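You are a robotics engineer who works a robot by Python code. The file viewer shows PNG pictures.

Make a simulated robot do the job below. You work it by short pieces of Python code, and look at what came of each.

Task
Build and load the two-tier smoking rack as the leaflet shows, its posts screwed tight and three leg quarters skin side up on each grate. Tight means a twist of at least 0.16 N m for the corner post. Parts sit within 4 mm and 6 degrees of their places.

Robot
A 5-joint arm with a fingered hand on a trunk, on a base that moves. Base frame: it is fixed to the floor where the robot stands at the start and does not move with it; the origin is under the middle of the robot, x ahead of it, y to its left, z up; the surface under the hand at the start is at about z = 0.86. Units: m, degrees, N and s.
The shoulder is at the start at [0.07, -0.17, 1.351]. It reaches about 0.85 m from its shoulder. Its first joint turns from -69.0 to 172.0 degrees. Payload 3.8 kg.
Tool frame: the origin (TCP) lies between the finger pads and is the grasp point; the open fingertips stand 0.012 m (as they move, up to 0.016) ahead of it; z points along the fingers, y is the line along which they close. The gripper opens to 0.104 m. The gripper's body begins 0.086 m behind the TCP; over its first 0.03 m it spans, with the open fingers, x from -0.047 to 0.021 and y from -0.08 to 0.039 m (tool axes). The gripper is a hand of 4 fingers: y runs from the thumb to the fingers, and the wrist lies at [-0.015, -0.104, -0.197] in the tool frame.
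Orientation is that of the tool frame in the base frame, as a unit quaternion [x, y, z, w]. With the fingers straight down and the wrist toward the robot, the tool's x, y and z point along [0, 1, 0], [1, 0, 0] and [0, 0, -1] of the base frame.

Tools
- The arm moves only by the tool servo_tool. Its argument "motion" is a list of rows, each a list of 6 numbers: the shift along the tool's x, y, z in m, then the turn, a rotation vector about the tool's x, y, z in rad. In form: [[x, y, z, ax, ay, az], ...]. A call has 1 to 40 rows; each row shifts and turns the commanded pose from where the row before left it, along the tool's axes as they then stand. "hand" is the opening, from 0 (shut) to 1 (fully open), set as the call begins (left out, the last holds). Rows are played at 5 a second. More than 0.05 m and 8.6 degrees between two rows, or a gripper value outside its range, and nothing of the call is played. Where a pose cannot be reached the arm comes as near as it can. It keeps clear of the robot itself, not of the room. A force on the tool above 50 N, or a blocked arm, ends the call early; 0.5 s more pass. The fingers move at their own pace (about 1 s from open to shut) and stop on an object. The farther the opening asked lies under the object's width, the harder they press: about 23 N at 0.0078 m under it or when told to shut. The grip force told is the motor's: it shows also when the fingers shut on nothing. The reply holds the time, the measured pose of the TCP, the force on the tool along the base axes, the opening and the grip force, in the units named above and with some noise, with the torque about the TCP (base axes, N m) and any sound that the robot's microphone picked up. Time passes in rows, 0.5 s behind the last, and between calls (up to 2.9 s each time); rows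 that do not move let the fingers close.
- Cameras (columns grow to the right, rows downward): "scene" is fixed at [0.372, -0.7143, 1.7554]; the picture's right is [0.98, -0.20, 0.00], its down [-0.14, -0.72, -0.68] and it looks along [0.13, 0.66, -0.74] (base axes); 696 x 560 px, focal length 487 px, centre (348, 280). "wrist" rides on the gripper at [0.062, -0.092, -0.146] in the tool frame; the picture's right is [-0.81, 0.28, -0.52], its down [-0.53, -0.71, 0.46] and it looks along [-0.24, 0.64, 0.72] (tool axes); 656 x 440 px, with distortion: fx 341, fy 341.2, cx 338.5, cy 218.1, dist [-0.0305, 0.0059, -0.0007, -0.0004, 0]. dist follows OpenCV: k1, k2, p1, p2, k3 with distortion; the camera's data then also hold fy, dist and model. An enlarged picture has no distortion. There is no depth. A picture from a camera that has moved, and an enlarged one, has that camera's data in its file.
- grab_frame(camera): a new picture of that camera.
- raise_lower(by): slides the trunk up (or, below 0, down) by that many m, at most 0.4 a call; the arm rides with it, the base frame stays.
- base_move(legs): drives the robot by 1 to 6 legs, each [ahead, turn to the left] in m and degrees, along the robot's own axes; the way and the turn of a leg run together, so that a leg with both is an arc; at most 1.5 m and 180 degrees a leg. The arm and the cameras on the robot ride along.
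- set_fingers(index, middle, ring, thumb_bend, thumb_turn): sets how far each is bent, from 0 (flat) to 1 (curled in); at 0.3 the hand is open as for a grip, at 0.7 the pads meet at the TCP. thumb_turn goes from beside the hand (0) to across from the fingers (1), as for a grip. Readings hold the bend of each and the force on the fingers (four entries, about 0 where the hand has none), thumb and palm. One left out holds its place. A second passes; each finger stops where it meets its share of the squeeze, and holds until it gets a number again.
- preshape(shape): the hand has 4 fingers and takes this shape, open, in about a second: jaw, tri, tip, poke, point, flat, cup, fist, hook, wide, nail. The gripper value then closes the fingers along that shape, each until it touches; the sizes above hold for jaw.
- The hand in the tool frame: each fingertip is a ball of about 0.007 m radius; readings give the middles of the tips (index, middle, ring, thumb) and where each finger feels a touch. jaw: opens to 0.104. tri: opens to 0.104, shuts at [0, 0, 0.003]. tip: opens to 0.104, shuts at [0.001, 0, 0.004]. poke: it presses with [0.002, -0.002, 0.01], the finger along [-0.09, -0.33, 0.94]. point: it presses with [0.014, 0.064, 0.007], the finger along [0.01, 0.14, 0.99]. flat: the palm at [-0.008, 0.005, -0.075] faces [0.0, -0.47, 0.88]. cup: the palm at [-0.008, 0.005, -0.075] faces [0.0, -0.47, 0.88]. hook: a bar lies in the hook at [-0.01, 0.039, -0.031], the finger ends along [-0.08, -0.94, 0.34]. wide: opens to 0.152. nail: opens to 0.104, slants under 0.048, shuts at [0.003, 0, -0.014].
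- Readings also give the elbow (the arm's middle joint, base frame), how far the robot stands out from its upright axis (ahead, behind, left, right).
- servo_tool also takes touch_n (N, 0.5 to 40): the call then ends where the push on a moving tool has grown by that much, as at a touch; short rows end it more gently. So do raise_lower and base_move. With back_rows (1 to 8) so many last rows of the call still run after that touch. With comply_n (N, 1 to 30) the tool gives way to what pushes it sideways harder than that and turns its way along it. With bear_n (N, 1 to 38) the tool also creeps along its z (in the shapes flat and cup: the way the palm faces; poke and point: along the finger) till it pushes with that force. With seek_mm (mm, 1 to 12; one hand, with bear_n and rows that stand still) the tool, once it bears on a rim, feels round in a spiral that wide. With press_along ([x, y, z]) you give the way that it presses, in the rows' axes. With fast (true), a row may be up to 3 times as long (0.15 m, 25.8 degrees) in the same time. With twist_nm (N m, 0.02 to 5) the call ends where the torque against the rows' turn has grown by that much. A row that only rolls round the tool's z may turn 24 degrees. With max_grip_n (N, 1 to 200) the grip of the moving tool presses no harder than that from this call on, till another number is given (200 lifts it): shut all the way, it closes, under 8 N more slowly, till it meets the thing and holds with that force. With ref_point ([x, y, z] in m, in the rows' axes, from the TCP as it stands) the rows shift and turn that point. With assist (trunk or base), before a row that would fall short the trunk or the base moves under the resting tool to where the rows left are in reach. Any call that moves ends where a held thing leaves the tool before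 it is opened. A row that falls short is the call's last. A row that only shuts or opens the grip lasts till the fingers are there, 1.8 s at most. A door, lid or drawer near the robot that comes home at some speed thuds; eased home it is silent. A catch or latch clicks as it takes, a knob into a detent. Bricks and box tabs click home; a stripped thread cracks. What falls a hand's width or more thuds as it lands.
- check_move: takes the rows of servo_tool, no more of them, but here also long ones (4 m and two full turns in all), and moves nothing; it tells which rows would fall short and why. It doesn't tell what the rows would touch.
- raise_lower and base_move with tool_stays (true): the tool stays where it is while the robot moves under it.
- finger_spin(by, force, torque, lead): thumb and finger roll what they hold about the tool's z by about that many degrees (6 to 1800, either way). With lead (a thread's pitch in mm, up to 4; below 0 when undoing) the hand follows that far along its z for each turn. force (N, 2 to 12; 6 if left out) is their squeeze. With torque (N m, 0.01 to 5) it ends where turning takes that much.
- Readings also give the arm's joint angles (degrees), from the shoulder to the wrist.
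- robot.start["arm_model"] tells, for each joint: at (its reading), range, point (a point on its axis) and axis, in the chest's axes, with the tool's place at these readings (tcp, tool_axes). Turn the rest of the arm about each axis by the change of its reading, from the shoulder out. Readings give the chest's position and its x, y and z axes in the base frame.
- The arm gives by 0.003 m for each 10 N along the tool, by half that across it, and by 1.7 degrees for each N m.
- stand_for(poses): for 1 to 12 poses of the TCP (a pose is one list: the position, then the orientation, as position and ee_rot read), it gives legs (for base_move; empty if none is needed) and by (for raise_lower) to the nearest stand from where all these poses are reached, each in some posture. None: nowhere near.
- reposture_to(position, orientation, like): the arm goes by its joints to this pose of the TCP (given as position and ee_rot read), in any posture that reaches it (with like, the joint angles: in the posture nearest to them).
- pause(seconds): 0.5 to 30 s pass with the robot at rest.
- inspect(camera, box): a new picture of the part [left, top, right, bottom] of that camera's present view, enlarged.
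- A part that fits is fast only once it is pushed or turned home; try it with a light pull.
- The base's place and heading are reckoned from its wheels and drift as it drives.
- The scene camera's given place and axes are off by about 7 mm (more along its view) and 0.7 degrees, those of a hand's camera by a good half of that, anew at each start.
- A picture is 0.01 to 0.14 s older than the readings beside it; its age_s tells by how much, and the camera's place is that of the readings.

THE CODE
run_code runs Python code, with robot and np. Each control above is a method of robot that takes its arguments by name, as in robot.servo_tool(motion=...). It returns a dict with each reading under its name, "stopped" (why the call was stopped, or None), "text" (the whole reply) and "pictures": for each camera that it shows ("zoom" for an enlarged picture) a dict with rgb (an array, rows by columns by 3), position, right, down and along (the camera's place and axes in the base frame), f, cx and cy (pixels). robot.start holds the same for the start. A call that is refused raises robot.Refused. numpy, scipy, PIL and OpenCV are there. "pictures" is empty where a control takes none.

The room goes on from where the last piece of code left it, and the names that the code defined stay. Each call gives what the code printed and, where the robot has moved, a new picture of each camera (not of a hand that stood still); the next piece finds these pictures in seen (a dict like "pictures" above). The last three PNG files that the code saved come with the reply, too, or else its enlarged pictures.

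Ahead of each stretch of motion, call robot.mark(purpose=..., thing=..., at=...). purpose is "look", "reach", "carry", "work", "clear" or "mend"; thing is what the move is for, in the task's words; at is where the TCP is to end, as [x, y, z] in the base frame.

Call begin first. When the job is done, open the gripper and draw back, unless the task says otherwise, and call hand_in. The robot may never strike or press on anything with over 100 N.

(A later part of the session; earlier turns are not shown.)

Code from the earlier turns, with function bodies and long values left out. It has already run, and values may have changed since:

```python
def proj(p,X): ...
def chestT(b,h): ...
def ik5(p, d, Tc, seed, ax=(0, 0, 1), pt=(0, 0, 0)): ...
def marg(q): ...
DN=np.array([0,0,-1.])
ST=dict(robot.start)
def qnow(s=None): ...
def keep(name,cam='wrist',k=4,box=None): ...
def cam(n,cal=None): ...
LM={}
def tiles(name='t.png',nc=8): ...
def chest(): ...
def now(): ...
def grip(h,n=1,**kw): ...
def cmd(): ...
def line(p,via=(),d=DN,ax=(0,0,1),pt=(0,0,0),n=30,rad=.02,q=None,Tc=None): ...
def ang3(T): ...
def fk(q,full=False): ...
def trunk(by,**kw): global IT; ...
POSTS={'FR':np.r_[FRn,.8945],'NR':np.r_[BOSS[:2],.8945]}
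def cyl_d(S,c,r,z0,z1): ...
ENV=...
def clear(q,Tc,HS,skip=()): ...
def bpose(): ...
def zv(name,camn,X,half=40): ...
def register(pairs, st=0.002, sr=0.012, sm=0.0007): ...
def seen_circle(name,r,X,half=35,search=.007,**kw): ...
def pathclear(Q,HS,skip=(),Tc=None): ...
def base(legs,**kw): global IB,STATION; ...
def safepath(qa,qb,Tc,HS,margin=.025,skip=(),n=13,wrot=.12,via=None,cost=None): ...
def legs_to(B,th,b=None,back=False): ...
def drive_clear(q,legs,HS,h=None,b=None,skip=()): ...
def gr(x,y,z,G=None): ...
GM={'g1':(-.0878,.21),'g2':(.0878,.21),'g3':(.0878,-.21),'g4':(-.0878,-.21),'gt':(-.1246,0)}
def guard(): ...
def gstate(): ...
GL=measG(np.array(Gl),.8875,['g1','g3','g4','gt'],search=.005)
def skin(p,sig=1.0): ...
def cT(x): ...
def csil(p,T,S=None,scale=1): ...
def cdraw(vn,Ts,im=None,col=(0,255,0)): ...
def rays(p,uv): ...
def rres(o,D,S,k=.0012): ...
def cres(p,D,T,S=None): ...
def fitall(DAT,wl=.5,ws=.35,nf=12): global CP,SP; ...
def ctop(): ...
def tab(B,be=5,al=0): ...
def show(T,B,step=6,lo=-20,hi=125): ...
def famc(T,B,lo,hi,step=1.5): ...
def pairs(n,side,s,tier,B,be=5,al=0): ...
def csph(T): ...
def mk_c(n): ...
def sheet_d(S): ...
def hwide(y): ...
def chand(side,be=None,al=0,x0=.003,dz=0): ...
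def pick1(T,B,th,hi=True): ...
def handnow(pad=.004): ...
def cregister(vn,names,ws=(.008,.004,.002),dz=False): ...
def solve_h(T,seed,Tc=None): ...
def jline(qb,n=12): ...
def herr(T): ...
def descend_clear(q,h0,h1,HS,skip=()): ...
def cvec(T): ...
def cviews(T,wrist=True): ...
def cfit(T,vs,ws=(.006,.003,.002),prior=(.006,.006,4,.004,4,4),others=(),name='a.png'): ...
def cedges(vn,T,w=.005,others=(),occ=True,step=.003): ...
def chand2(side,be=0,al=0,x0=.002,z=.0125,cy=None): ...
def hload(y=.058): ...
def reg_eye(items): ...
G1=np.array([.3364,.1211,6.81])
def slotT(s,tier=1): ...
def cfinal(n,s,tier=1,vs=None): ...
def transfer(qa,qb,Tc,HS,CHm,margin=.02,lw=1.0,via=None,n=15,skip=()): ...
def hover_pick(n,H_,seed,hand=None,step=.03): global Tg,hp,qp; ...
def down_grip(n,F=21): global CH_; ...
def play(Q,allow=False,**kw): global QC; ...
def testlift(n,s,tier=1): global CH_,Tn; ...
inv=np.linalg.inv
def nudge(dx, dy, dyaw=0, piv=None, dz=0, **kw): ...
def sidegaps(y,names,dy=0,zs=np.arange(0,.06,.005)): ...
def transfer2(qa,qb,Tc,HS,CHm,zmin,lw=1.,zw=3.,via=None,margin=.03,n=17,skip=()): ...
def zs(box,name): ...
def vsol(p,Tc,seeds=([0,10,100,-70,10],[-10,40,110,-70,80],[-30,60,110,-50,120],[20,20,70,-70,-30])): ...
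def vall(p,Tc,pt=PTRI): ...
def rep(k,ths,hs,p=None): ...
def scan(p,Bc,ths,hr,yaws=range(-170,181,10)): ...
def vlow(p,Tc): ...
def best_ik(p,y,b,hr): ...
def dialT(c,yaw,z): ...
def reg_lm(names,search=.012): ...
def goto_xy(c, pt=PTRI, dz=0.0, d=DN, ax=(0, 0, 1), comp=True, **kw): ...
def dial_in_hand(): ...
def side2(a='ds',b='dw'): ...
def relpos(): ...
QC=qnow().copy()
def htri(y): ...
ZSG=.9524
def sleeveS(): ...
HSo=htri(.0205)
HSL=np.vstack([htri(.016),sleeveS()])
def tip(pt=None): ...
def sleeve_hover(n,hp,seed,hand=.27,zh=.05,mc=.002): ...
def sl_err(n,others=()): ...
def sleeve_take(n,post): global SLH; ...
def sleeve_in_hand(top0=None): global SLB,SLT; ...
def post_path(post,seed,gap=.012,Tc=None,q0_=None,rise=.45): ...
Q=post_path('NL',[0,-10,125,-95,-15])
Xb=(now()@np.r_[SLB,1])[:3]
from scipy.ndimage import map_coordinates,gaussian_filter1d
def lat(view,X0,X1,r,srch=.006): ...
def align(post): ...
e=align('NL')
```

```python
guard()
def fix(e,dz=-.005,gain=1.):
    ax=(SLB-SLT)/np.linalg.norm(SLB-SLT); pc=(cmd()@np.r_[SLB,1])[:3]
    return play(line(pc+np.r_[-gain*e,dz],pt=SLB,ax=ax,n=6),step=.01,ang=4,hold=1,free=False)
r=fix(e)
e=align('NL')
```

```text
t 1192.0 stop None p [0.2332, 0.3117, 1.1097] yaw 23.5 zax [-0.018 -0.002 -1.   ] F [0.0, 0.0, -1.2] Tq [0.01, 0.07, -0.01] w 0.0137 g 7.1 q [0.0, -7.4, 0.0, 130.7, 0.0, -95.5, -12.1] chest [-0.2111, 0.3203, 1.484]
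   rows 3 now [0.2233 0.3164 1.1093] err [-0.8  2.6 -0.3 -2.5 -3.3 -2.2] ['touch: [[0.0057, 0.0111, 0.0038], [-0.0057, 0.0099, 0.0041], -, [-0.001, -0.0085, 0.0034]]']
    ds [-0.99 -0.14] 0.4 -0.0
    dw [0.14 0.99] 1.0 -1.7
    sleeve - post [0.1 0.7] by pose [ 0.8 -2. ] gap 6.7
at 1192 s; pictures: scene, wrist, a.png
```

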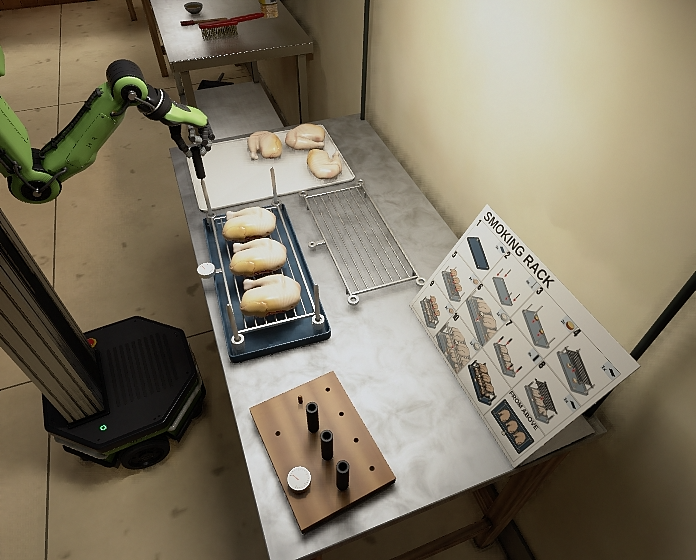

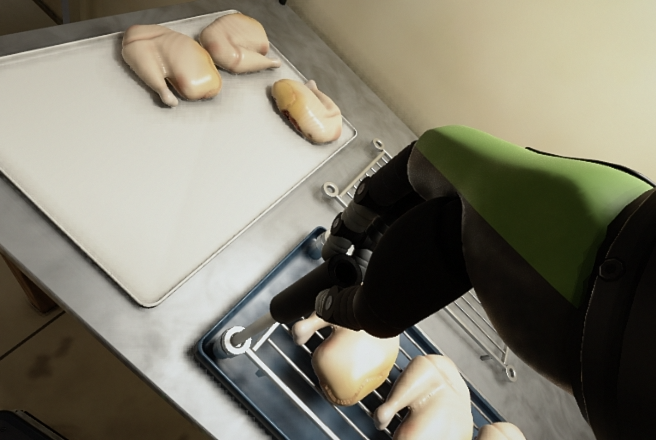

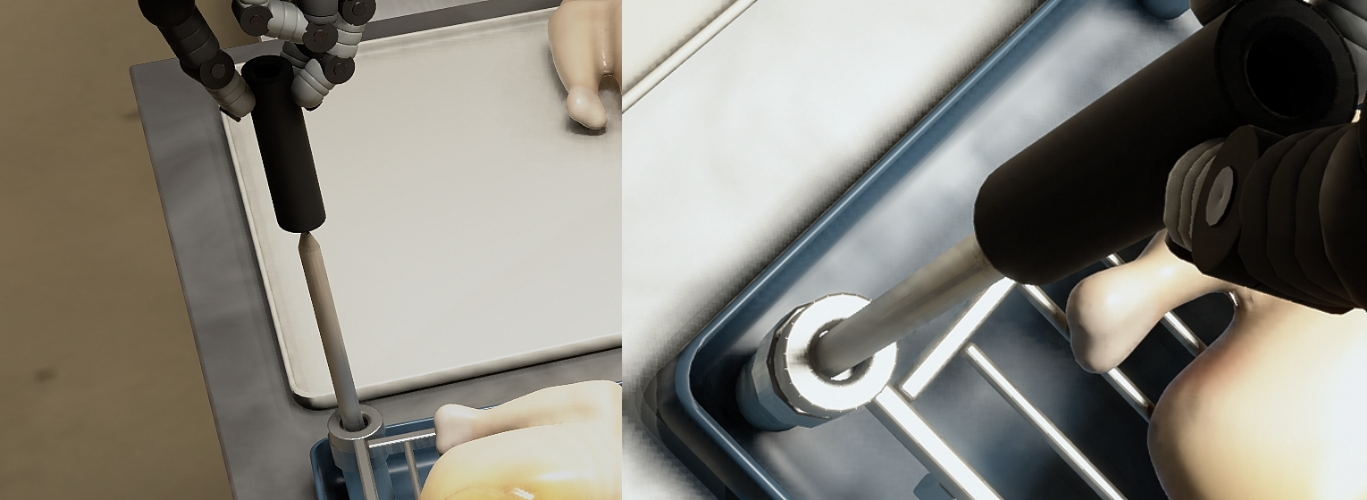

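```python
guard()
def sleeve_down(post):
    global QC
    zb=(now()@np.r_[SLB,1])[2]; h=chest()[2,3]
    print(descend_clear(qnow(),h,h-(zb-.9165),htri(.021),('p'+post,)))
    robot.mark(purpose='work',thing='spacer sleeve',at=[float(POSTS[post][0]),float(POSTS[post][1]),.990])
    r=trunk(-(zb-.9165+.004),touch_n=3.5); gstate()
    if r['stopped']: QC=qnow().copy()
    Xb=(now()@np.r_[SLB,1])[:3]; print('    bottom',((Xb-np.r_[POSTS[post][:2],.9165])*1e3).round(1))
    zv('ds','scene',Xb+[0,0,.04],35); zv('dw','wrist',Xb+[0,0,.02],70); side2()
sleeve_down('NL')
```

```text
(0.0486, 'c4')
t 1200.3 stop the force on the tool changed by as much as was asked; the commanded pose is now the measured one p [0.2328, 0.3122, 0.9899] yaw 23.4 zax [-0.017 -0.003 -1.   ] F [0.3, -0.6, 1.6] Tq [-0.01, -0.01, 0.0] w 0.0151 g 7.3 q [-0.3, -7.3, 0.0, 130.6, 0.0, -94.9, -12.1] chest [-0.2118, 0.3212, 1.3667]
   trunk ['touch: [[0.0055, 0.0112, 0.0032], [-0.005, 0.0106, 0.0048], -, [0.0006, -0.0091, 0.0018]]', 'stopped: the force on the tool changed by as much as was asked; the commanded pose is now the measured one']
   ff [4.0, 4.0, 0.1, 0.1, 6.4, 0.0] bend [0.64, 0.66, 1.0, 0.64, 1.0] cont [[-2.9, -3.5, -0.2], [4.0, -2.1, 0.1], None, [-0.7, 5.7, -1.5]] F [-0.02, 0.12, 0.04] Tq [-0.01, -0.01, 0.0] ang [24.6 -0.9  0.2]
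    bottom [ 1.4 -2.7  0.4]
at 1200 s; pictures: scene, wrist, a.png
```

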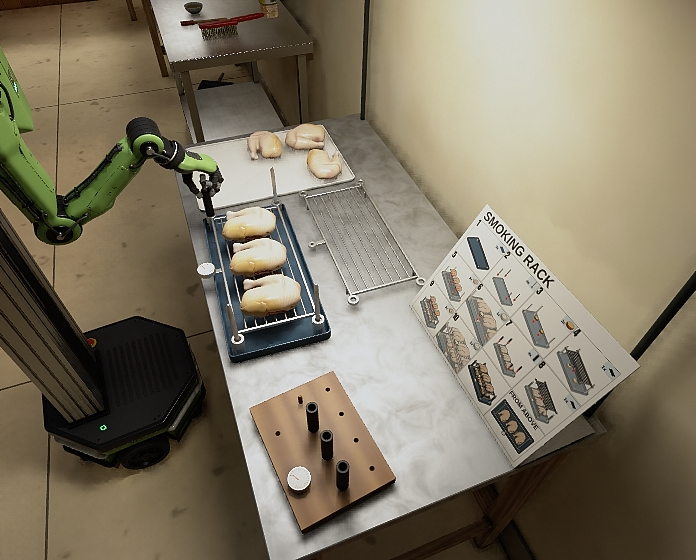

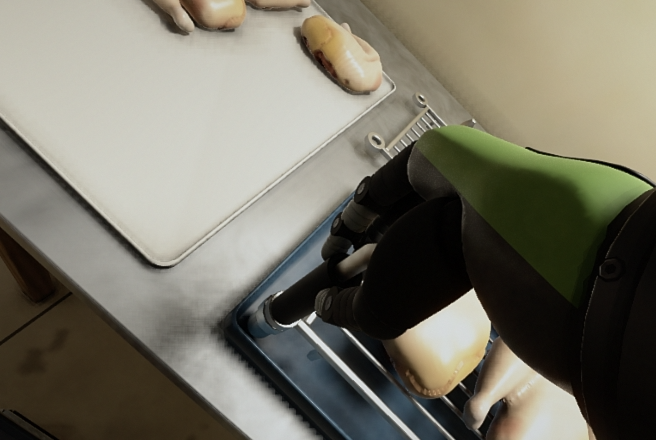

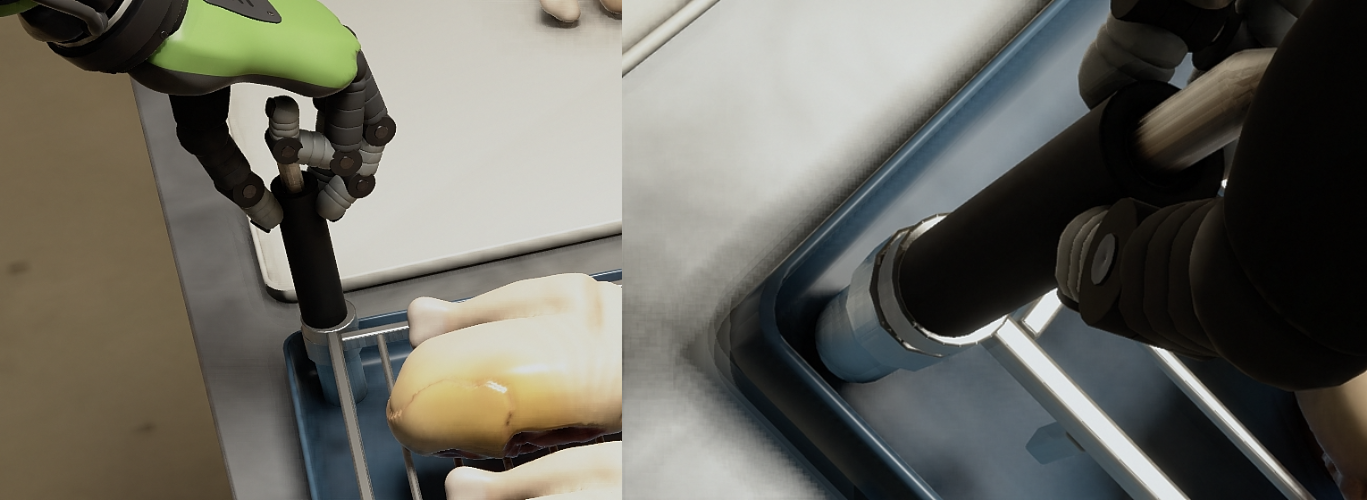

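```python
guard()
def sleeve_leave(post,up=.066):
    robot.mark(purpose='clear',thing='spacer sleeve',at=(now()[:3,3]+[0,0,up]).tolist())
    grip(.27,n=2); ENV['s'+post]=(lambda c:lambda S:cyl_d(S,c,.0115,.9165,.9965))(POSTS[post].copy())
    trunk(up)
sleeve_leave('NL')
robot.mark(purpose='reach',thing='spacer sleeve',at=[float(LM['sl2'][0]),float(LM['sl2'][1]),ZSG+.0036])
sleeve_hover('sl2',1.255,[55,54,28,-70,52],mc=.001)
prs=reg_lm(['sl2','sl3'],.006); register(prs,st=.002,sr=.006); print((tip()-LM['sl2'])*1e3)
```

```text
t 1201.8 stop None p [0.2328, 0.3119, 0.9895] yaw 23.4 zax [-0.017 -0.003 -1.   ] F [-0.1, -0.4, 0.3] Tq [0.01, 0.01, 0.02] w 0.0273 g 0.1 q [-0.3, -7.3, 0.0, 130.5, 0.0, -94.9, -12.1] chest [-0.2118, 0.3211, 1.3667]
    [0.0, 0.0, 0.0, 0.0, 0.1, 0.0] [[0.0092, 0.0213, 0.0038], [-0.009, 0.0221, 0.0037], [-0.0249, -0.0068, -0.0556], [0.0005, -0.0214, 0.004]] ['mean force: [0.1, 0.14, 0.53]']
t 1203.2 stop None p [0.2321, 0.3109, 1.0543] yaw 23.4 zax [-0.018 -0.002 -1.   ] F [-0.5, -0.2, 1.0] Tq [-0.01, 0.01, -0.01] w 0.0279 g 0.1 q [-0.4, -7.3, 0.0, 130.3, 0.0, -94.6, -12.1] chest [-0.2127, 0.3211, 1.4318]
   trunk []
   path clearance (0.0181, 'pNL') margin 8
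[ 53.  54.  29. -71.  54.] -81.0 (0.0181, 'pNL') (0.0021, 'sl3')
t 1207.8 stop None p [0.3985, -0.3135, 1.1335] yaw -81.9 zax [-0.001  0.008 -1.   ] F [-0.2, -0.3, 0.5] Tq [0.0, 0.0, 0.03] w 0.0279 g 0.1 q [53.1, 53.8, 0.0, 28.7, 0.0, -71.3, 54.1] chest [-0.2127, 0.3207, 1.4318]
   rows 21 now [ 0.4007 -0.3052  1.1321] err [ 0.8  0.2 -0.7 -6.3  1.5 -1. ] []
t 1210.0 stop None p [0.3985, -0.3122, 1.0095] yaw -82.0 zax [ 0.    -0.004 -1.   ] F [0.4, -0.9, 0.2] Tq [-0.01, 0.0, 0.0] w 0.0279 g 0.0 q [52.4, 53.8, 0.0, 29.8, 0.0, -71.6, 54.5] chest [-0.2113, 0.3217, 1.3071]
   trunk []
   sl2 [ 0.6 -0.9  0. ]
   sl3 [ 0.6 -0.6  0. ]
   registered [-0.6   0.67  0.01] res [array([ 0. , -0.2]), array([0. , 0.1])] base [-0.2222  0.3168 14.7922]
[-0.3467  0.9997 42.6505]
at 1210 s; pictures: scene, wrist, t.png
```

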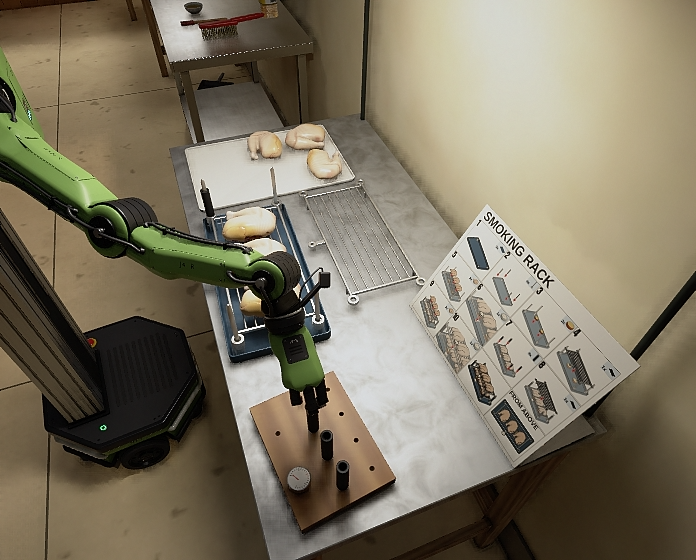

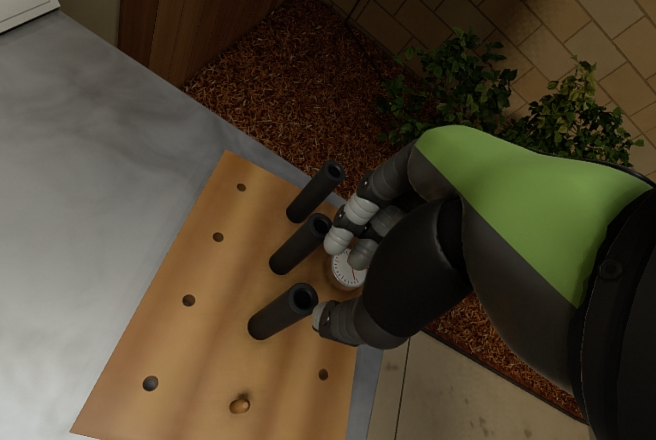

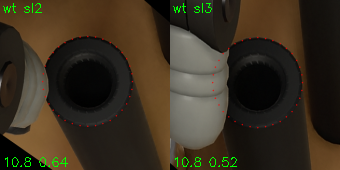

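```python
guard()
def sleeve_take(n,post,hup=1.47):
    global SLH
    dz=tip()[2]-ZSG
    if dz>.04: trunk(-(dz-.026))
    r=trunk(-(tip()[2]-ZSG),touch_n=2); assert not r['stopped']
    print((tip()-LM[n])*1e3)
    r=grip(.03,n=2,max_grip_n=7.5); gstate(); assert .012<ST['width']<.018
    SLH=inv(now())@np.r_[LM[n],1]; print('   top in hand',SLH[:3]*1e3)
    robot.mark(purpose='carry',thing='spacer sleeve',at=[float(POSTS[post][0]),float(POSTS[post][1]),.990])
    ENV.pop(n)
    r=trunk(hup-chest()[2,3]); gstate(); assert not r['stopped'] and ST['finger forces'][4]>3
sleeve_take('sl2','FL',1.46)
axs=sleeve_in_hand()
Q=post_path('FL',[15,-5,105,-88,-10])
```

```text
t 1211.0 stop None p [0.3975, -0.3123, 0.981] yaw -82.0 zax [ 0.    -0.004 -1.   ] F [-0.5, 0.5, 0.1] Tq [0.0, 0.01, -0.04] w 0.0279 g 0.0 q [52.3, 53.8, 0.0, 29.8, 0.0, -71.6, 54.6] chest [-0.2117, 0.3202, 1.2809]
   trunk []
t 1213.0 stop None p [0.3986, -0.3127, 0.9549] yaw -82.0 zax [-0.002 -0.004 -1.   ] F [-0.1, -0.2, -0.5] Tq [-0.01, -0.03, 0.03] w 0.0279 g 0.3 q [52.4, 53.8, 0.0, 29.7, 0.0, -71.6, 54.5] chest [-0.2121, 0.3207, 1.2555]
   trunk []
[-0.8321  0.8796 -9.4928]
t 1214.3 stop None p [0.3985, -0.3126, 0.9545] yaw -82.0 zax [-0.002 -0.004 -1.   ] F [0.5, -1.1, 0.4] Tq [0.04, 0.01, -0.02] w 0.0134 g 4.9 q [52.4, 53.8, 0.0, 29.7, 0.0, -71.5, 54.5] chest [-0.2122, 0.3207, 1.2556]
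    [2.6, 3.2, 0.0, 0.0, 5.2, 0.0] [[0.01, 0.0145, 0.0046], [-0.0086, 0.014, 0.0039], [-0.0254, -0.0073, -0.0585], [-0.0002, -0.015, 0.0035]] ['mean force: [-0.02, -0.36, 0.36]', 'touch: [[0.006, 0.0101, 0.0033], [-0.0059, 0.0101, 0.0035], -, [0.0004, -0.0093, 0.0033]]']
   ff [2.6, 3.2, 0.0, 0.0, 5.2, 0.0] bend [0.63, 0.64, 0.97, 0.65, 1.0] cont [[-4.0, -4.4, -1.3], [2.7, -3.9, -0.4], None, [0.6, 5.7, -0.2]] F [-0.02, -0.36, 0.36] Tq [0.04, 0.01, -0.02] ang [-80.7   0.2  -0. ]
   top in hand [ 0.6794  2.0392 -5.7182]
t 1217.3 stop None p [0.3987, -0.3127, 1.1595] yaw -82.0 zax [-0.002 -0.004 -1.   ] F [-0.6, 0.3, -0.4] Tq [0.01, -0.03, 0.02] w 0.0144 g 6.6 q [52.3, 53.7, 0.0, 29.8, 0.0, -71.6, 54.6] chest [-0.2118, 0.321, 1.4589]
   trunk ['touch: [[0.0064, 0.0099, 0.0036], [-0.0063, 0.0101, 0.0039], -, [-0.0006, -0.0104, 0.0032]]']
   ff [3.3, 3.4, 0.1, 0.0, 5.9, 0.0] bend [0.64, 0.64, 1.0, 0.65, 1.0] cont [[-2.8, -4.2, -0.6], [2.3, -3.9, 0.0], None, [-0.7, 6.0, 0.4]] F [-0.02, -0.36, 0.36] Tq [0.01, -0.03, 0.02] ang [-80.7   0.1  -0.1]
   top [-0.4  2.1 -5.7] bottom [ 0.5  3.1 73.8] tilt [0.7 0.7]
   end [ 28.  -2.  98. -89.  -4.] 21 [19. -1. -1.]
   path clearance (0.0102, 'pFL') margin 20
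    [ 53.  54.  29. -71.  54.] [ 0.402 -0.307  1.086] [-81.  -0.   0.] (0.1313, 'sl3')
    [ 45.  48.  48. -83.  59.] [ 0.437 -0.218  1.081] [-76.   0.  -1.] (0.1379, 'pFR')
    [ 38.  42.  65. -91.  59.] [ 0.45  -0.124  1.072] [-67.   0.  -1.] (0.0552, 'pFR')
    [ 33.  35.  80. -94.  53.] [ 0.452 -0.029  1.066] [-53.   0.  -1.] (0.0522, 'pFR')
    [ 30.  28.  91. -95.  42.] [0.446 0.068 1.065] [-35.   0.  -0.] (0.128, 'c5')
    [ 28.  18.  98. -94.  27.] [0.434 0.163 1.065] [-17.   0.   0.] (0.1194, 'c1')
    [ 28.   8. 100. -92.  12.] [0.418 0.252 1.055] [ 1. -0. -0.] (0.0817, 'pFL')
    [ 28.  -2.  98. -89.  -4.] [0.398 0.341 1.041] [19. -1. -1.] (0.0102, 'pFL')
at 1217 s; pictures: scene, wrist, t.png
```

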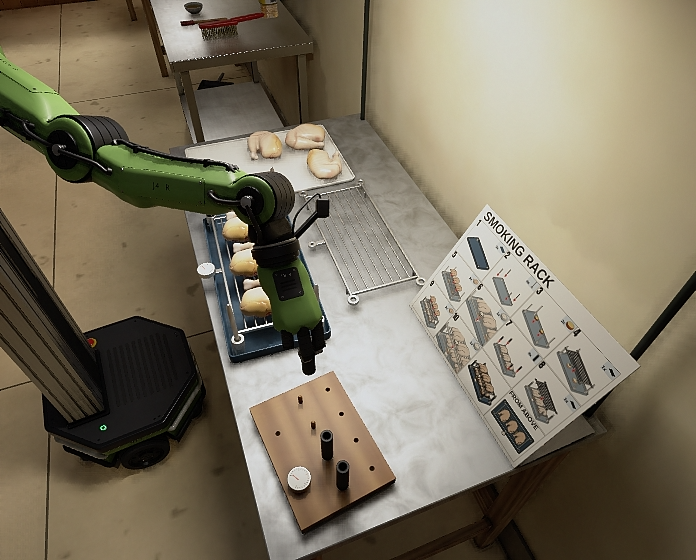

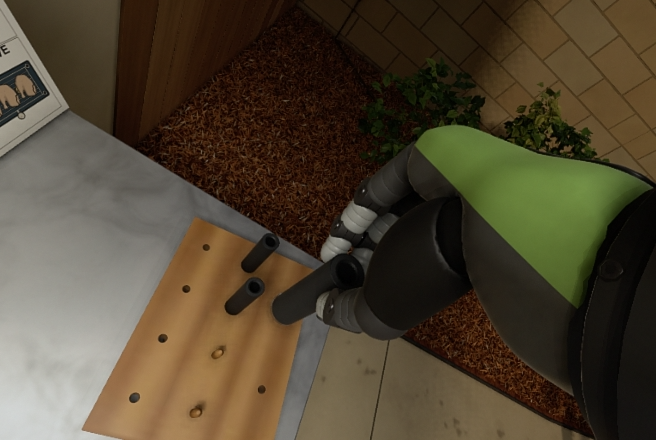

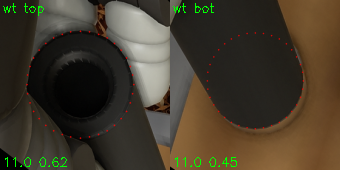

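```python
guard()
r=play(Q,step=.035,ang=6,hold=1,free=False); gstate()
e=align('FL')
```

```text
t 1222.4 stop None p [0.4089, 0.3326, 1.1122] yaw 18.2 zax [-0.011 -0.015 -1.   ] F [-0.2, -0.9, -1.2] Tq [0.02, 0.01, 0.01] w 0.0148 g 7.2 q [28.1, -2.3, 0.0, 96.8, 0.0, -88.7, -4.5] chest [-0.2114, 0.3211, 1.4592]
   rows 23 now [0.3979 0.3414 1.1131] err [-0.4 -2.4 -1.7  0.4 -0.6  0.6] ['touch: [[0.0068, 0.0108, 0.0034], [-0.0048, 0.0095, 0.0044], -, [0.0, -0.0097, 0.0032]]']
   ff [4.0, 3.2, 0.1, 0.1, 6.4, 0.0] bend [0.64, 0.66, 1.0, 0.64, 1.0] cont [[-2.9, -5.2, 0.1], [5.7, -3.5, 0.6], None, [0.3, 4.3, 0.3]] F [-0.02, -0.36, 0.36] Tq [0.02, 0.01, 0.01] ang [19.5 -0.7 -0.6]
    ds [-1.    0.02] 2.0 -0.0
    dw [0.25 0.97] 0.2 -0.3
    sleeve - post [0.1 2.2] by pose [2.1 1.2] gap 10.3
at 1222 s; pictures: scene, wrist, a.png
```

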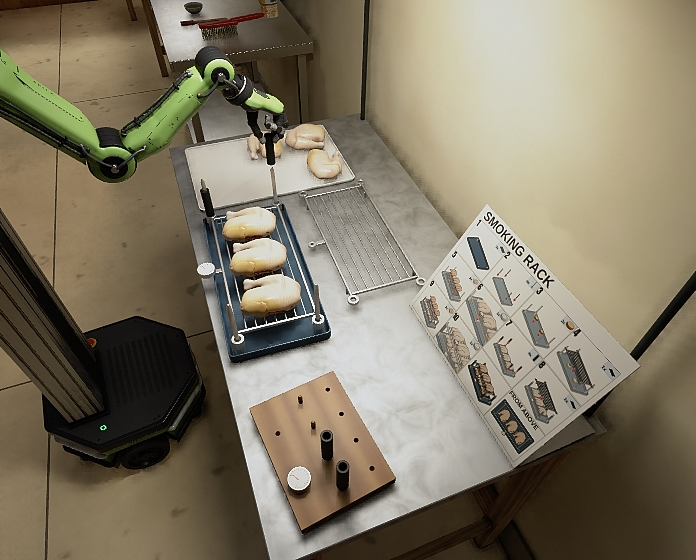

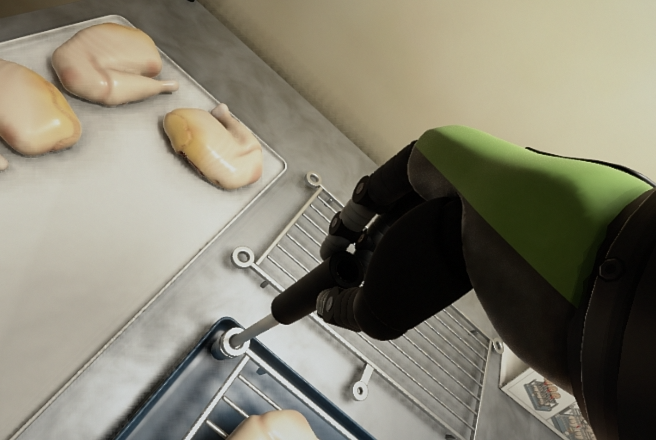

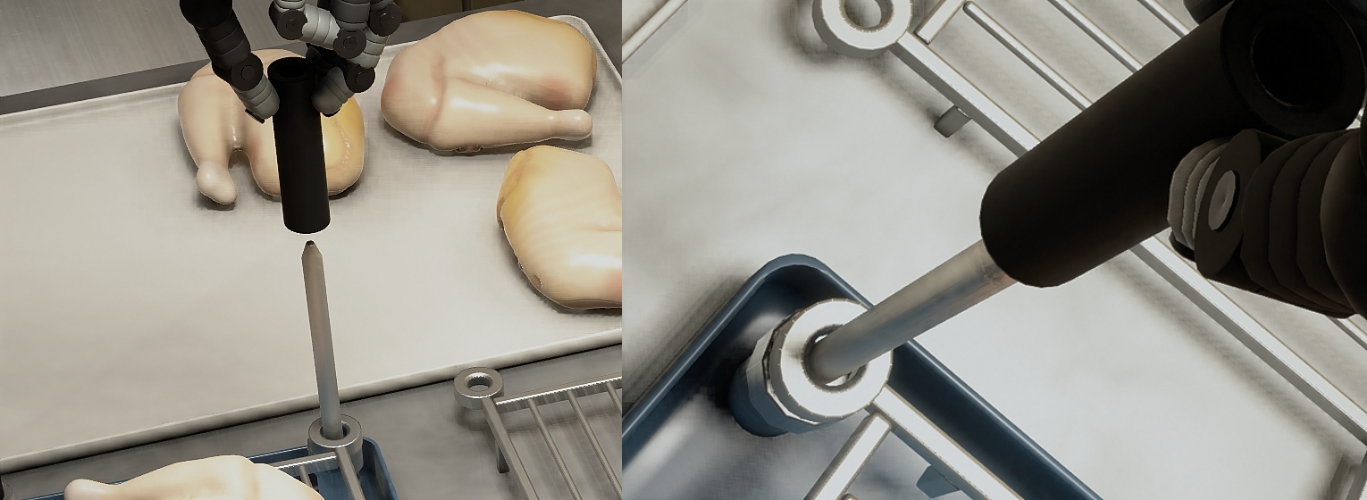

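```python
guard()
r=fix(e)
e=align('FL')
assert np.linalg.norm(e)<.0025
sleeve_down('FL')
```

```text
t 1223.2 stop None p [0.407, 0.3282, 1.1088] yaw 17.8 zax [-0.011 -0.015 -1.   ] F [0.0, 0.1, -0.6] Tq [0.0, 0.0, -0.01] w 0.0133 g 6.9 q [27.4, -2.0, 0.0, 97.0, 0.0, -88.3, -4.0] chest [-0.2115, 0.3207, 1.4592]
   rows 3 now [0.3962 0.3382 1.1085] err [-0.  -0.5 -1.5 -1.7 -1.4 -2. ] ['touch: [[0.0063, 0.0116, 0.0038], [-0.0047, 0.0096, 0.004], -, [-0.0001, -0.0093, 0.0032]]']
    ds [-1.    0.02] 0.8 -0.0
    dw [0.26 0.97] -1.4 -1.0
    sleeve - post [-0.6 -2.2] by pose [ 0.2 -2. ] gap 5.7
(0.0569, 'pNL')
t 1231.3 stop None p [0.4068, 0.3282, 0.9883] yaw 17.8 zax [-0.008 -0.014 -1.   ] F [-1.0, -1.0, 3.3] Tq [0.02, -0.02, -0.04] w 0.0155 g 7.5 q [27.4, -2.0, 0.0, 96.9, 0.0, -88.0, -4.0] chest [-0.2117, 0.3219, 1.3383]
   trunk ['touch: [[0.0058, 0.0111, 0.004], [-0.0043, 0.0098, 0.0043], -, [-0.0012, -0.0088, 0.0028]]']
   ff [5.1, 4.1, 0.1, 0.0, 6.5, 0.1] bend [0.65, 0.65, 1.0, 0.64, 1.0] cont [[-3.1, -3.1, 0.4], [4.9, -3.5, 0.6], None, [-1.1, 5.9, -0.1]] F [-0.02, -0.36, 0.36] Tq [0.02, -0.02, -0.04] ang [18.9 -0.6 -0.6]
    bottom [ 1.4 -1.6 -2.7]
at 1231 s; pictures: scene, wrist, a.png
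```

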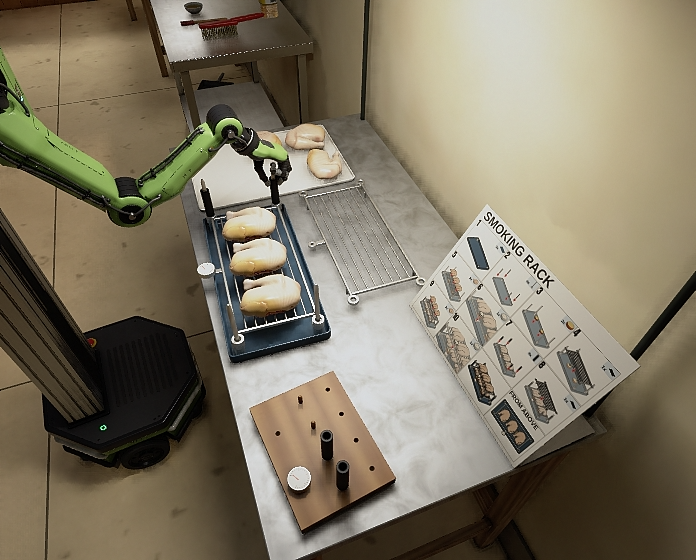

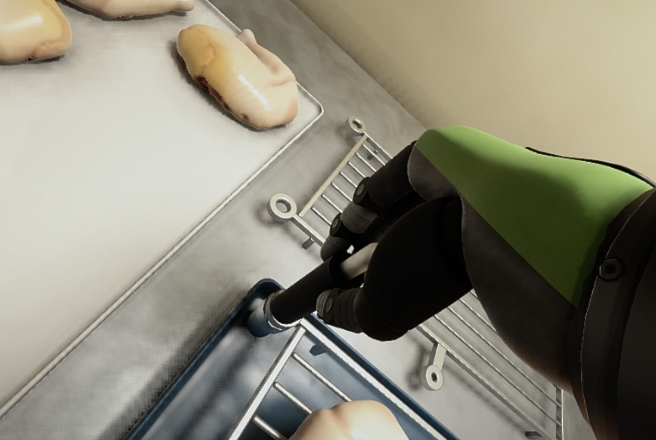

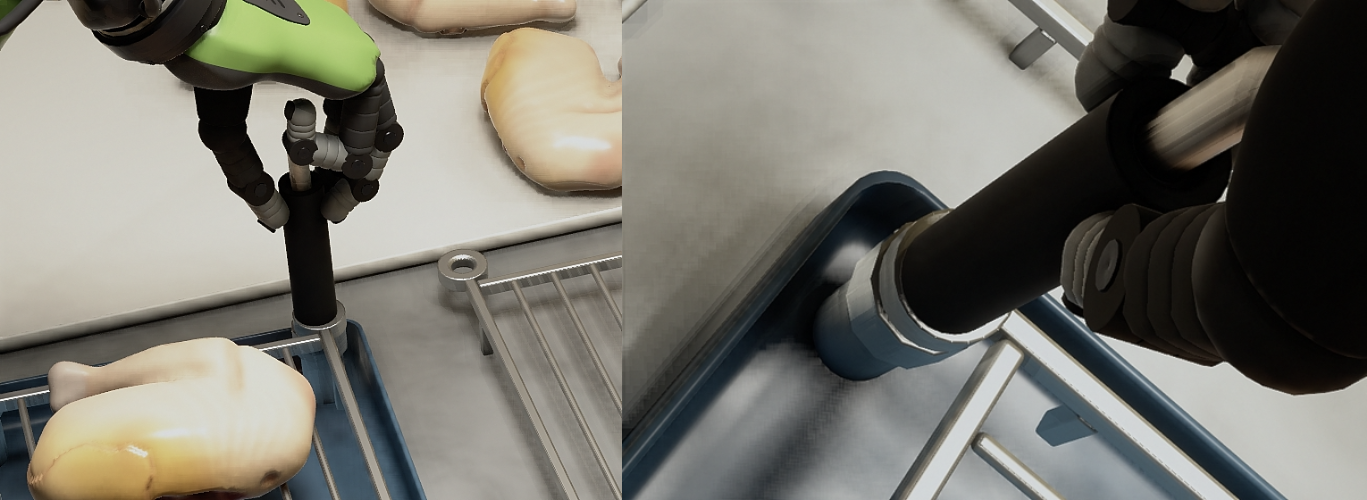

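```python
guard()
sleeve_leave('FL',.095)
S2=(-.135,.226)
legs=legs_to(S2,-3); print(legs)
dc=drive_clear(qnow(),legs,HSo); print(dc); assert dc[0][0]>.025
robot.mark(purpose='reach',thing='spacer sleeve',at=[float(LM['sl3'][0]),float(LM['sl3'][1]),ZSG+.0036])
r=base(legs)
b=bpose()
for n,skip in(('sl3',('sl3',)),('sl4',('sl4',))):
  for h in(1.25,1.3,1.35,1.4):
    q=vlow(np.r_[LM[n][:2],ZSG],chestT(b,h))
    if q is not None: print(n,h,q.round(),round(marg(q)),ang3(chestT(b,h)@fk(q))[0].round(),clear(q,chestT(b,h),HSo,skip))
```

```text
t 1232.8 stop None p [0.4071, 0.3293, 0.9871] yaw 17.8 zax [-0.013 -0.015 -1.   ] F [0.6, 0.0, 0.3] Tq [-0.02, 0.01, 0.02] w 0.0272 g 0.0 q [27.3, -2.0, 0.0, 96.7, 0.0, -88.0, -4.0] chest [-0.2114, 0.322, 1.3383]
    [0.1, 0.0, 0.1, 0.0, 0.0, 0.0] [[0.0079, 0.0206, 0.0043], [-0.0094, 0.021, 0.0041], [-0.0241, -0.0068, -0.0561], [-0.0006, -0.0218, 0.003]] ['mean force: [-0.02, 0.05, 1.14]']
t 1234.5 stop None p [0.4076, 0.3296, 1.0815] yaw 17.8 zax [-0.013 -0.015 -1.   ] F [0.4, 0.7, 0.1] Tq [0.02, 0.03, 0.02] w 0.0278 g 0.1 q [27.5, -2.0, 0.0, 96.9, 0.0, -88.2, -4.0] chest [-0.2108, 0.3212, 1.4305]
   trunk []
[[0, -59.874233585249506], [0.12592507259655636, 0], [0, 42.41301072960026]]
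((0.0397, 'pNR'), array([-0.135,  0.226, -3.   ]))
t 1240.5 stop None p [0.4739, 0.0626, 1.0813] yaw 1.0 zax [-0.017 -0.011 -1.   ] F [-0.4, -0.2, 0.4] Tq [-0.01, -0.01, -0.01] w 0.0278 g 0.0 q [27.5, -2.0, 0.0, 96.9, 0.0, -88.4, -4.0] chest [-0.1209, 0.2314, 1.4313]
   base [-0.1295  0.2292 -2.291 ] []
sl3 1.25 [ 42.  39.  65. -89.  51.] 26 -75.0 (0.0022, 'sl4')
sl3 1.3 [ 39.  38.  61. -81.  52.] 34 -74.0 (0.0026, 'sl4')
sl3 1.35 [ 36.  36.  55. -72.  52.] 43 -71.0 (0.0022, 'sl4')
sl3 1.4 [ 36.  34.  46. -61.  49.] 44 -67.0 (0.0014, 'sl4')
sl4 1.25 [ 54.  40.  43. -73.  40.] 41 -70.0 (0.0161, 'sl3')
sl4 1.3 [ 52.  39.  36. -64.  40.] 34 -68.0 (0.0162, 'sl3')
sl4 1.35 [ 54.  37.  22. -51.  36.] 20 -64.0 (0.0165, 'sl3')
at 1241 s; pictures: scene, wrist
```

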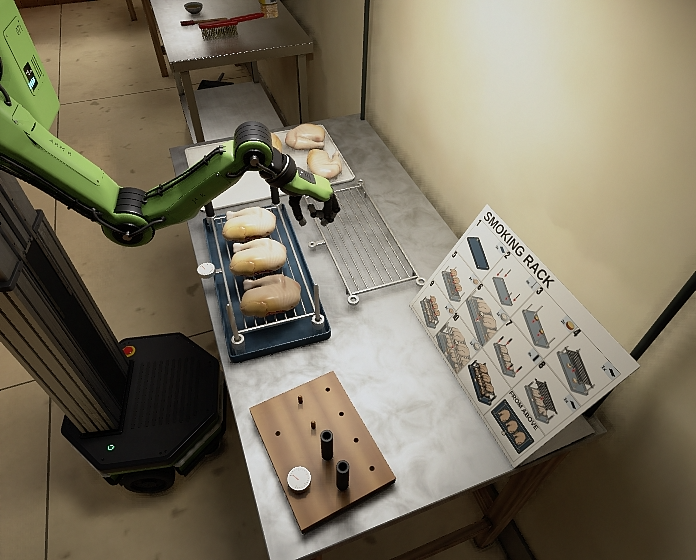

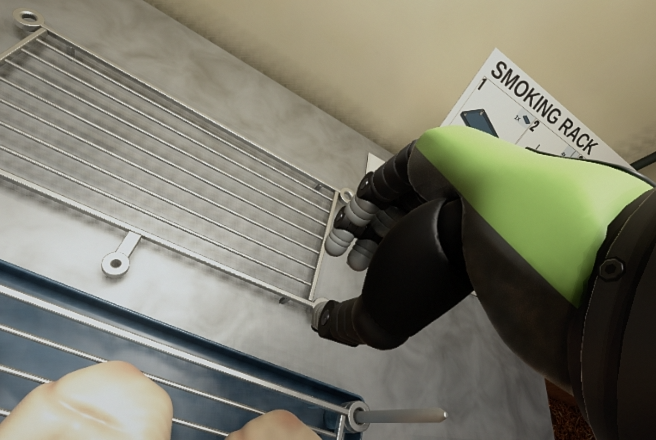

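```python
guard()
keep('wgr','wrist',3)
def reg_eye(items,search=.006):
    prs=[]
    for n,G,z in items:
        X=gr(*GM[n],z,G); c=seen_circle(n,.013 if n!='gt' else .0109,X,rtol=.03,search=search); prs.append((X,c)); print('  ',n,((c-X)*1e3).round(1))
    tiles(); return prs
prs=reg_eye([('gt',GL,.8875),('g2',GL,.8875),('g3',G1,.9165)],.012)
```

```text
gt [2.4 6.6 0. ]
   g2 [0.5 7.4 0. ]
   g3 [4.6 7.8 0. ]
at 1241 s; pictures: t.png
```

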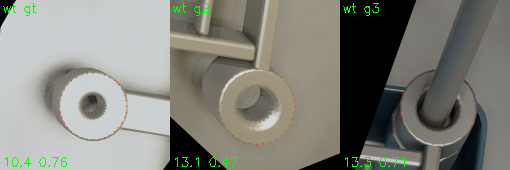

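```python
guard()
register(prs,st=.008,sr=.012)
robot.mark(purpose='reach',thing='spacer sleeve',at=[float(LM['sl4'][0]),float(LM['sl4'][1]),ZSG+.0036])
sleeve_hover('sl4',1.31,[52,39,36,-64,40],mc=.005)
prs=reg_lm(['sl4'],.006); register(prs,st=.002,sr=.004); print((tip()-LM['sl4'])*1e3)
```

```text
registered [-2.23 -2.69 -0.4 ] res [array([-0. , -0.3]), array([-0.3, -0.7]), array([0.3, 1. ])] base [-0.1317  0.2266 -2.6865]
[ 52.  38.  35. -63.  39.] -67.0 (0.0326, 'pFR') (0.0152, 'sl3')
t 1244.9 stop None p [0.4393, -0.4187, 1.0747] yaw -67.5 zax [-0.004  0.001 -1.   ] F [-0.3, -0.6, -0.2] Tq [-0.01, -0.01, -0.02] w 0.0278 g 0.2 q [51.7, 37.8, 0.0, 34.5, 0.0, -62.6, 39.0] chest [-0.1208, 0.2315, 1.4313]
   rows 16 now [ 0.4345 -0.4188  1.0745] err [ 0.7  1.3 -2.4 -5.   4.5  1. ] []
t 1246.3 stop None p [0.4404, -0.4183, 1.0086] yaw -67.5 zax [-0.002  0.002 -1.   ] F [0.1, 0.3, -0.1] Tq [0.01, -0.01, 0.02] w 0.0278 g 0.0 q [51.9, 37.8, 0.0, 34.5, 0.0, -62.6, 38.9] chest [-0.1211, 0.231, 1.3631]
   trunk []
   sl4 [0.6 0.  0. ]
   registered [-0.33  0.2  -0.02] res [array([ 0., -0.])] base [-0.1321  0.2266 -2.732 ]
[-0.7248  0.6234 42.5394]
at 1246 s; pictures: scene, wrist, t.png
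```

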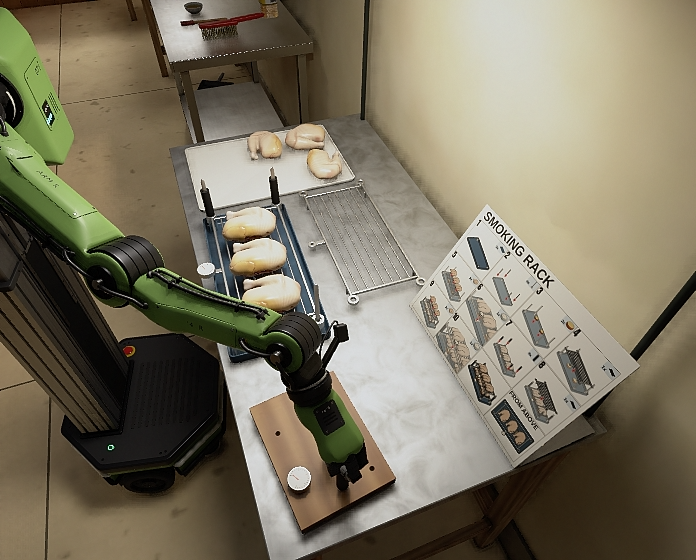

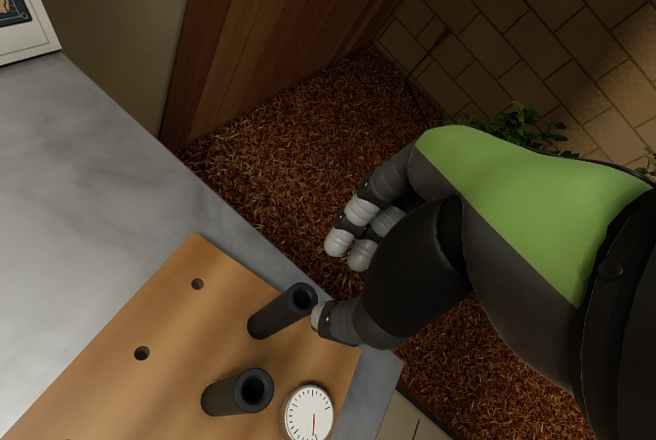

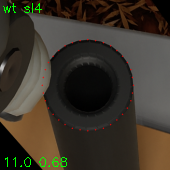

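```python
guard()
sleeve_take('sl4','FR',1.46)
axs=sleeve_in_hand()
Q=post_path('FR',[25,20,90,-80,30])
```

```text
t 1247.3 stop None p [0.4415, -0.4182, 0.9815] yaw -67.5 zax [-0.002  0.002 -1.   ] F [-0.1, 0.3, 0.7] Tq [-0.03, -0.02, 0.0] w 0.0278 g 0.0 q [51.9, 37.8, 0.0, 34.7, 0.0, -62.8, 38.9] chest [-0.1212, 0.2322, 1.3358]
   trunk []
t 1249.5 stop None p [0.4405, -0.4178, 0.9541] yaw -67.5 zax [-0.002  0.002 -1.   ] F [-0.2, -0.8, 0.2] Tq [0.0, -0.02, 0.0] w 0.0278 g 0.1 q [51.7, 37.7, 0.0, 34.1, 0.0, -62.1, 39.0] chest [-0.1213, 0.2323, 1.3129]
   trunk []
[ -1.5792   1.5596 -11.6176]
t 1250.8 stop None p [0.4405, -0.4179, 0.9539] yaw -67.5 zax [-0.002  0.002 -1.   ] F [0.9, 0.2, 0.4] Tq [0.02, -0.02, 0.02] w 0.014 g 5.5 q [51.7, 37.7, 0.0, 34.1, 0.0, -62.1, 39.1] chest [-0.1214, 0.2323, 1.3129]
    [2.9, 1.9, 0.0, 0.1, 4.3, 0.0] [[0.0092, 0.0154, 0.0037], [-0.0091, 0.0127, 0.0038], [-0.0252, -0.0071, -0.0593], [0.0004, -0.0148, 0.0032]] ['mean force: [0.24, -0.02, -0.14]', 'touch: [[0.009, 0.0097, 0.0042], [-0.0065, 0.0085, 0.0034], -, [0.0004, -0.0103, 0.0024]]']
   ff [2.9, 1.9, 0.0, 0.1, 4.3, 0.0] bend [0.64, 0.65, 0.98, 0.64, 1.0] cont [[-0.2, -5.7, 0.5], [2.6, -4.2, -0.4], None, [0.0, 4.5, -0.8]] F [0.24, -0.02, -0.14] Tq [0.02, -0.02, 0.02] ang [-67.1  -0.3  -0.1]
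   top in hand [ 1.0767  3.317  -8.0513]
t 1253.2 stop None p [0.4416, -0.4187, 1.1] yaw -67.5 zax [-0.005  0.003 -1.   ] F [0.6, 0.0, -0.2] Tq [0.0, 0.01, -0.01] w 0.0142 g 5.6 q [51.6, 37.8, 0.0, 34.7, 0.0, -62.7, 39.0] chest [-0.1197, 0.23, 1.4565]
   trunk ['touch: [[0.0081, 0.0106, 0.0048], [-0.006, 0.0082, 0.004], -, [0.0017, -0.0097, 0.0027]]']
   ff [2.8, 2.3, 0.1, 0.0, 4.8, 0.0] bend [0.64, 0.66, 1.0, 0.64, 1.0] cont [[-1.1, -4.8, 1.1], [2.4, -4.7, 0.3], None, [1.3, 5.1, -0.5]] F [0.24, -0.02, -0.14] Tq [0.0, 0.01, -0.01] ang [-67.1  -0.3  -0.3]
   top [ 1.8  0.9 -8. ] bottom [ 0.2  0.6 71.5] tilt [-1.2 -0.2]
   end [ 26.  14.  99. -90.  23.] 25 [-28.   0.   1.]
   path clearance (0.0079, 'pFR') margin 23
    [ 52.  38.  35. -63.  39.] [ 0.435 -0.421  1.031] [-67.   0.  -0.] (0.0791, 'sl3')
    [ 48.  36.  50. -74.  41.] [ 0.45  -0.377  1.06 ] [-65.   0.  -0.] (0.0962, 'sl3')
    [ 43.  33.  62. -81.  41.] [ 0.457 -0.327  1.067] [-62.   0.  -0.] (0.1079, 'sl3')
    [ 38.  30.  72. -84.  40.] [ 0.46  -0.277  1.058] [-57.   0.  -0.] (0.1226, 'sl3')
    [ 35.  27.  80. -87.  38.] [ 0.461 -0.227  1.055] [-50.   0.  -0.] (0.1397, 'pFR')
    [ 32.  23.  88. -90.  33.] [ 0.457 -0.177  1.058] [-43.   0.  -0.] (0.093, 'pFR')
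    [ 29.  19.  95. -91.  28.] [ 0.453 -0.127  1.055] [-36.   0.   0.] (0.0464, 'pFR')
    [ 26.  14.  99. -90.  23.] [ 0.448 -0.076  1.041] [-28.   0.   1.] (0.0079, 'pFR')
at 1253 s; pictures: scene, wrist, t.png
```

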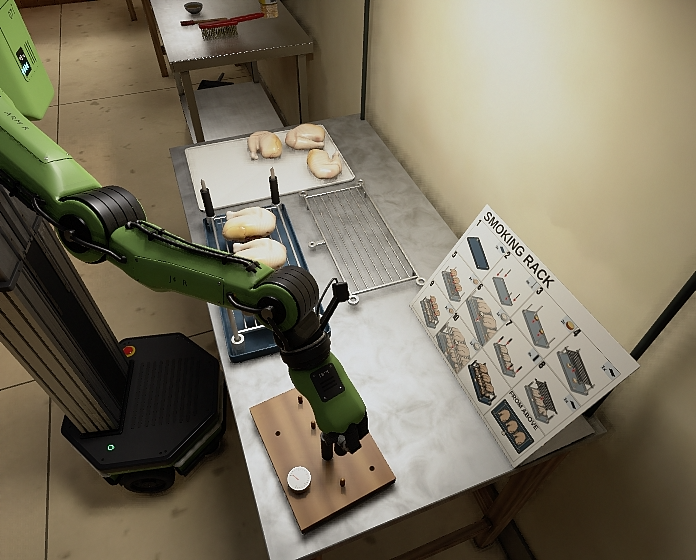

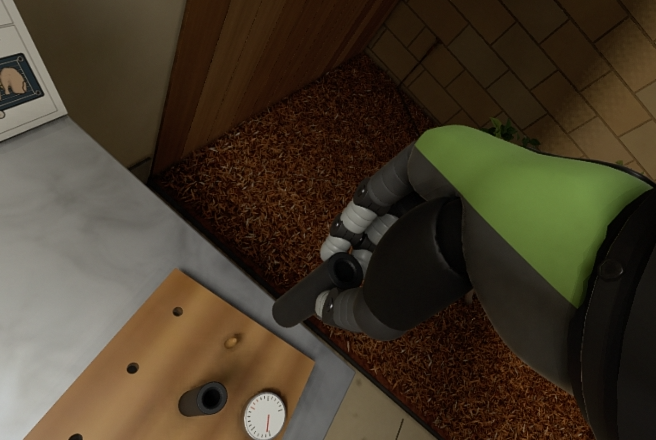

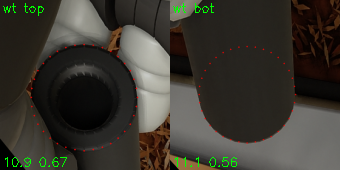

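```python
guard()
r=play(Q,step=.035,ang=6,hold=1,free=False); gstate()
e=align('FR')
```

```text
t 1256.1 stop None p [0.4557, -0.0763, 1.1127] yaw -28.2 zax [ 0.011  0.021 -1.   ] F [0.3, 1.1, -1.2] Tq [0.0, 0.03, -0.02] w 0.013 g 7.4 q [25.7, 14.1, 0.0, 98.9, 0.0, -90.1, 23.4] chest [-0.12, 0.2303, 1.4565]
   rows 13 now [ 0.4472 -0.0767  1.1123] err [-0.8 -0.7 -0.1 -1.6 -1.4 -0.4] ['touch: [[0.0077, 0.0105, 0.0033], [-0.0061, 0.007, 0.0039], -, [0.0019, -0.0091, 0.002]]']
   ff [3.9, 2.5, 0.0, 0.0, 6.4, 0.0] bend [0.64, 0.67, 1.0, 0.66, 1.0] cont [[-1.5, -4.9, -0.4], [3.1, -5.1, 0.3], None, [1.5, 5.7, -1.2]] F [0.24, -0.02, -0.14] Tq [0.0, 0.03, -0.02] ang [-27.9   0.1   1.3]
    ds [-0.99  0.11] -2.3 0.3
    dw [0.85 0.52] 1.2 0.4
    sleeve - post [ 3.2 -1.6] by pose [0.9 0.5] gap 11.9
at 1256 s; pictures: scene, wrist, a.png
```

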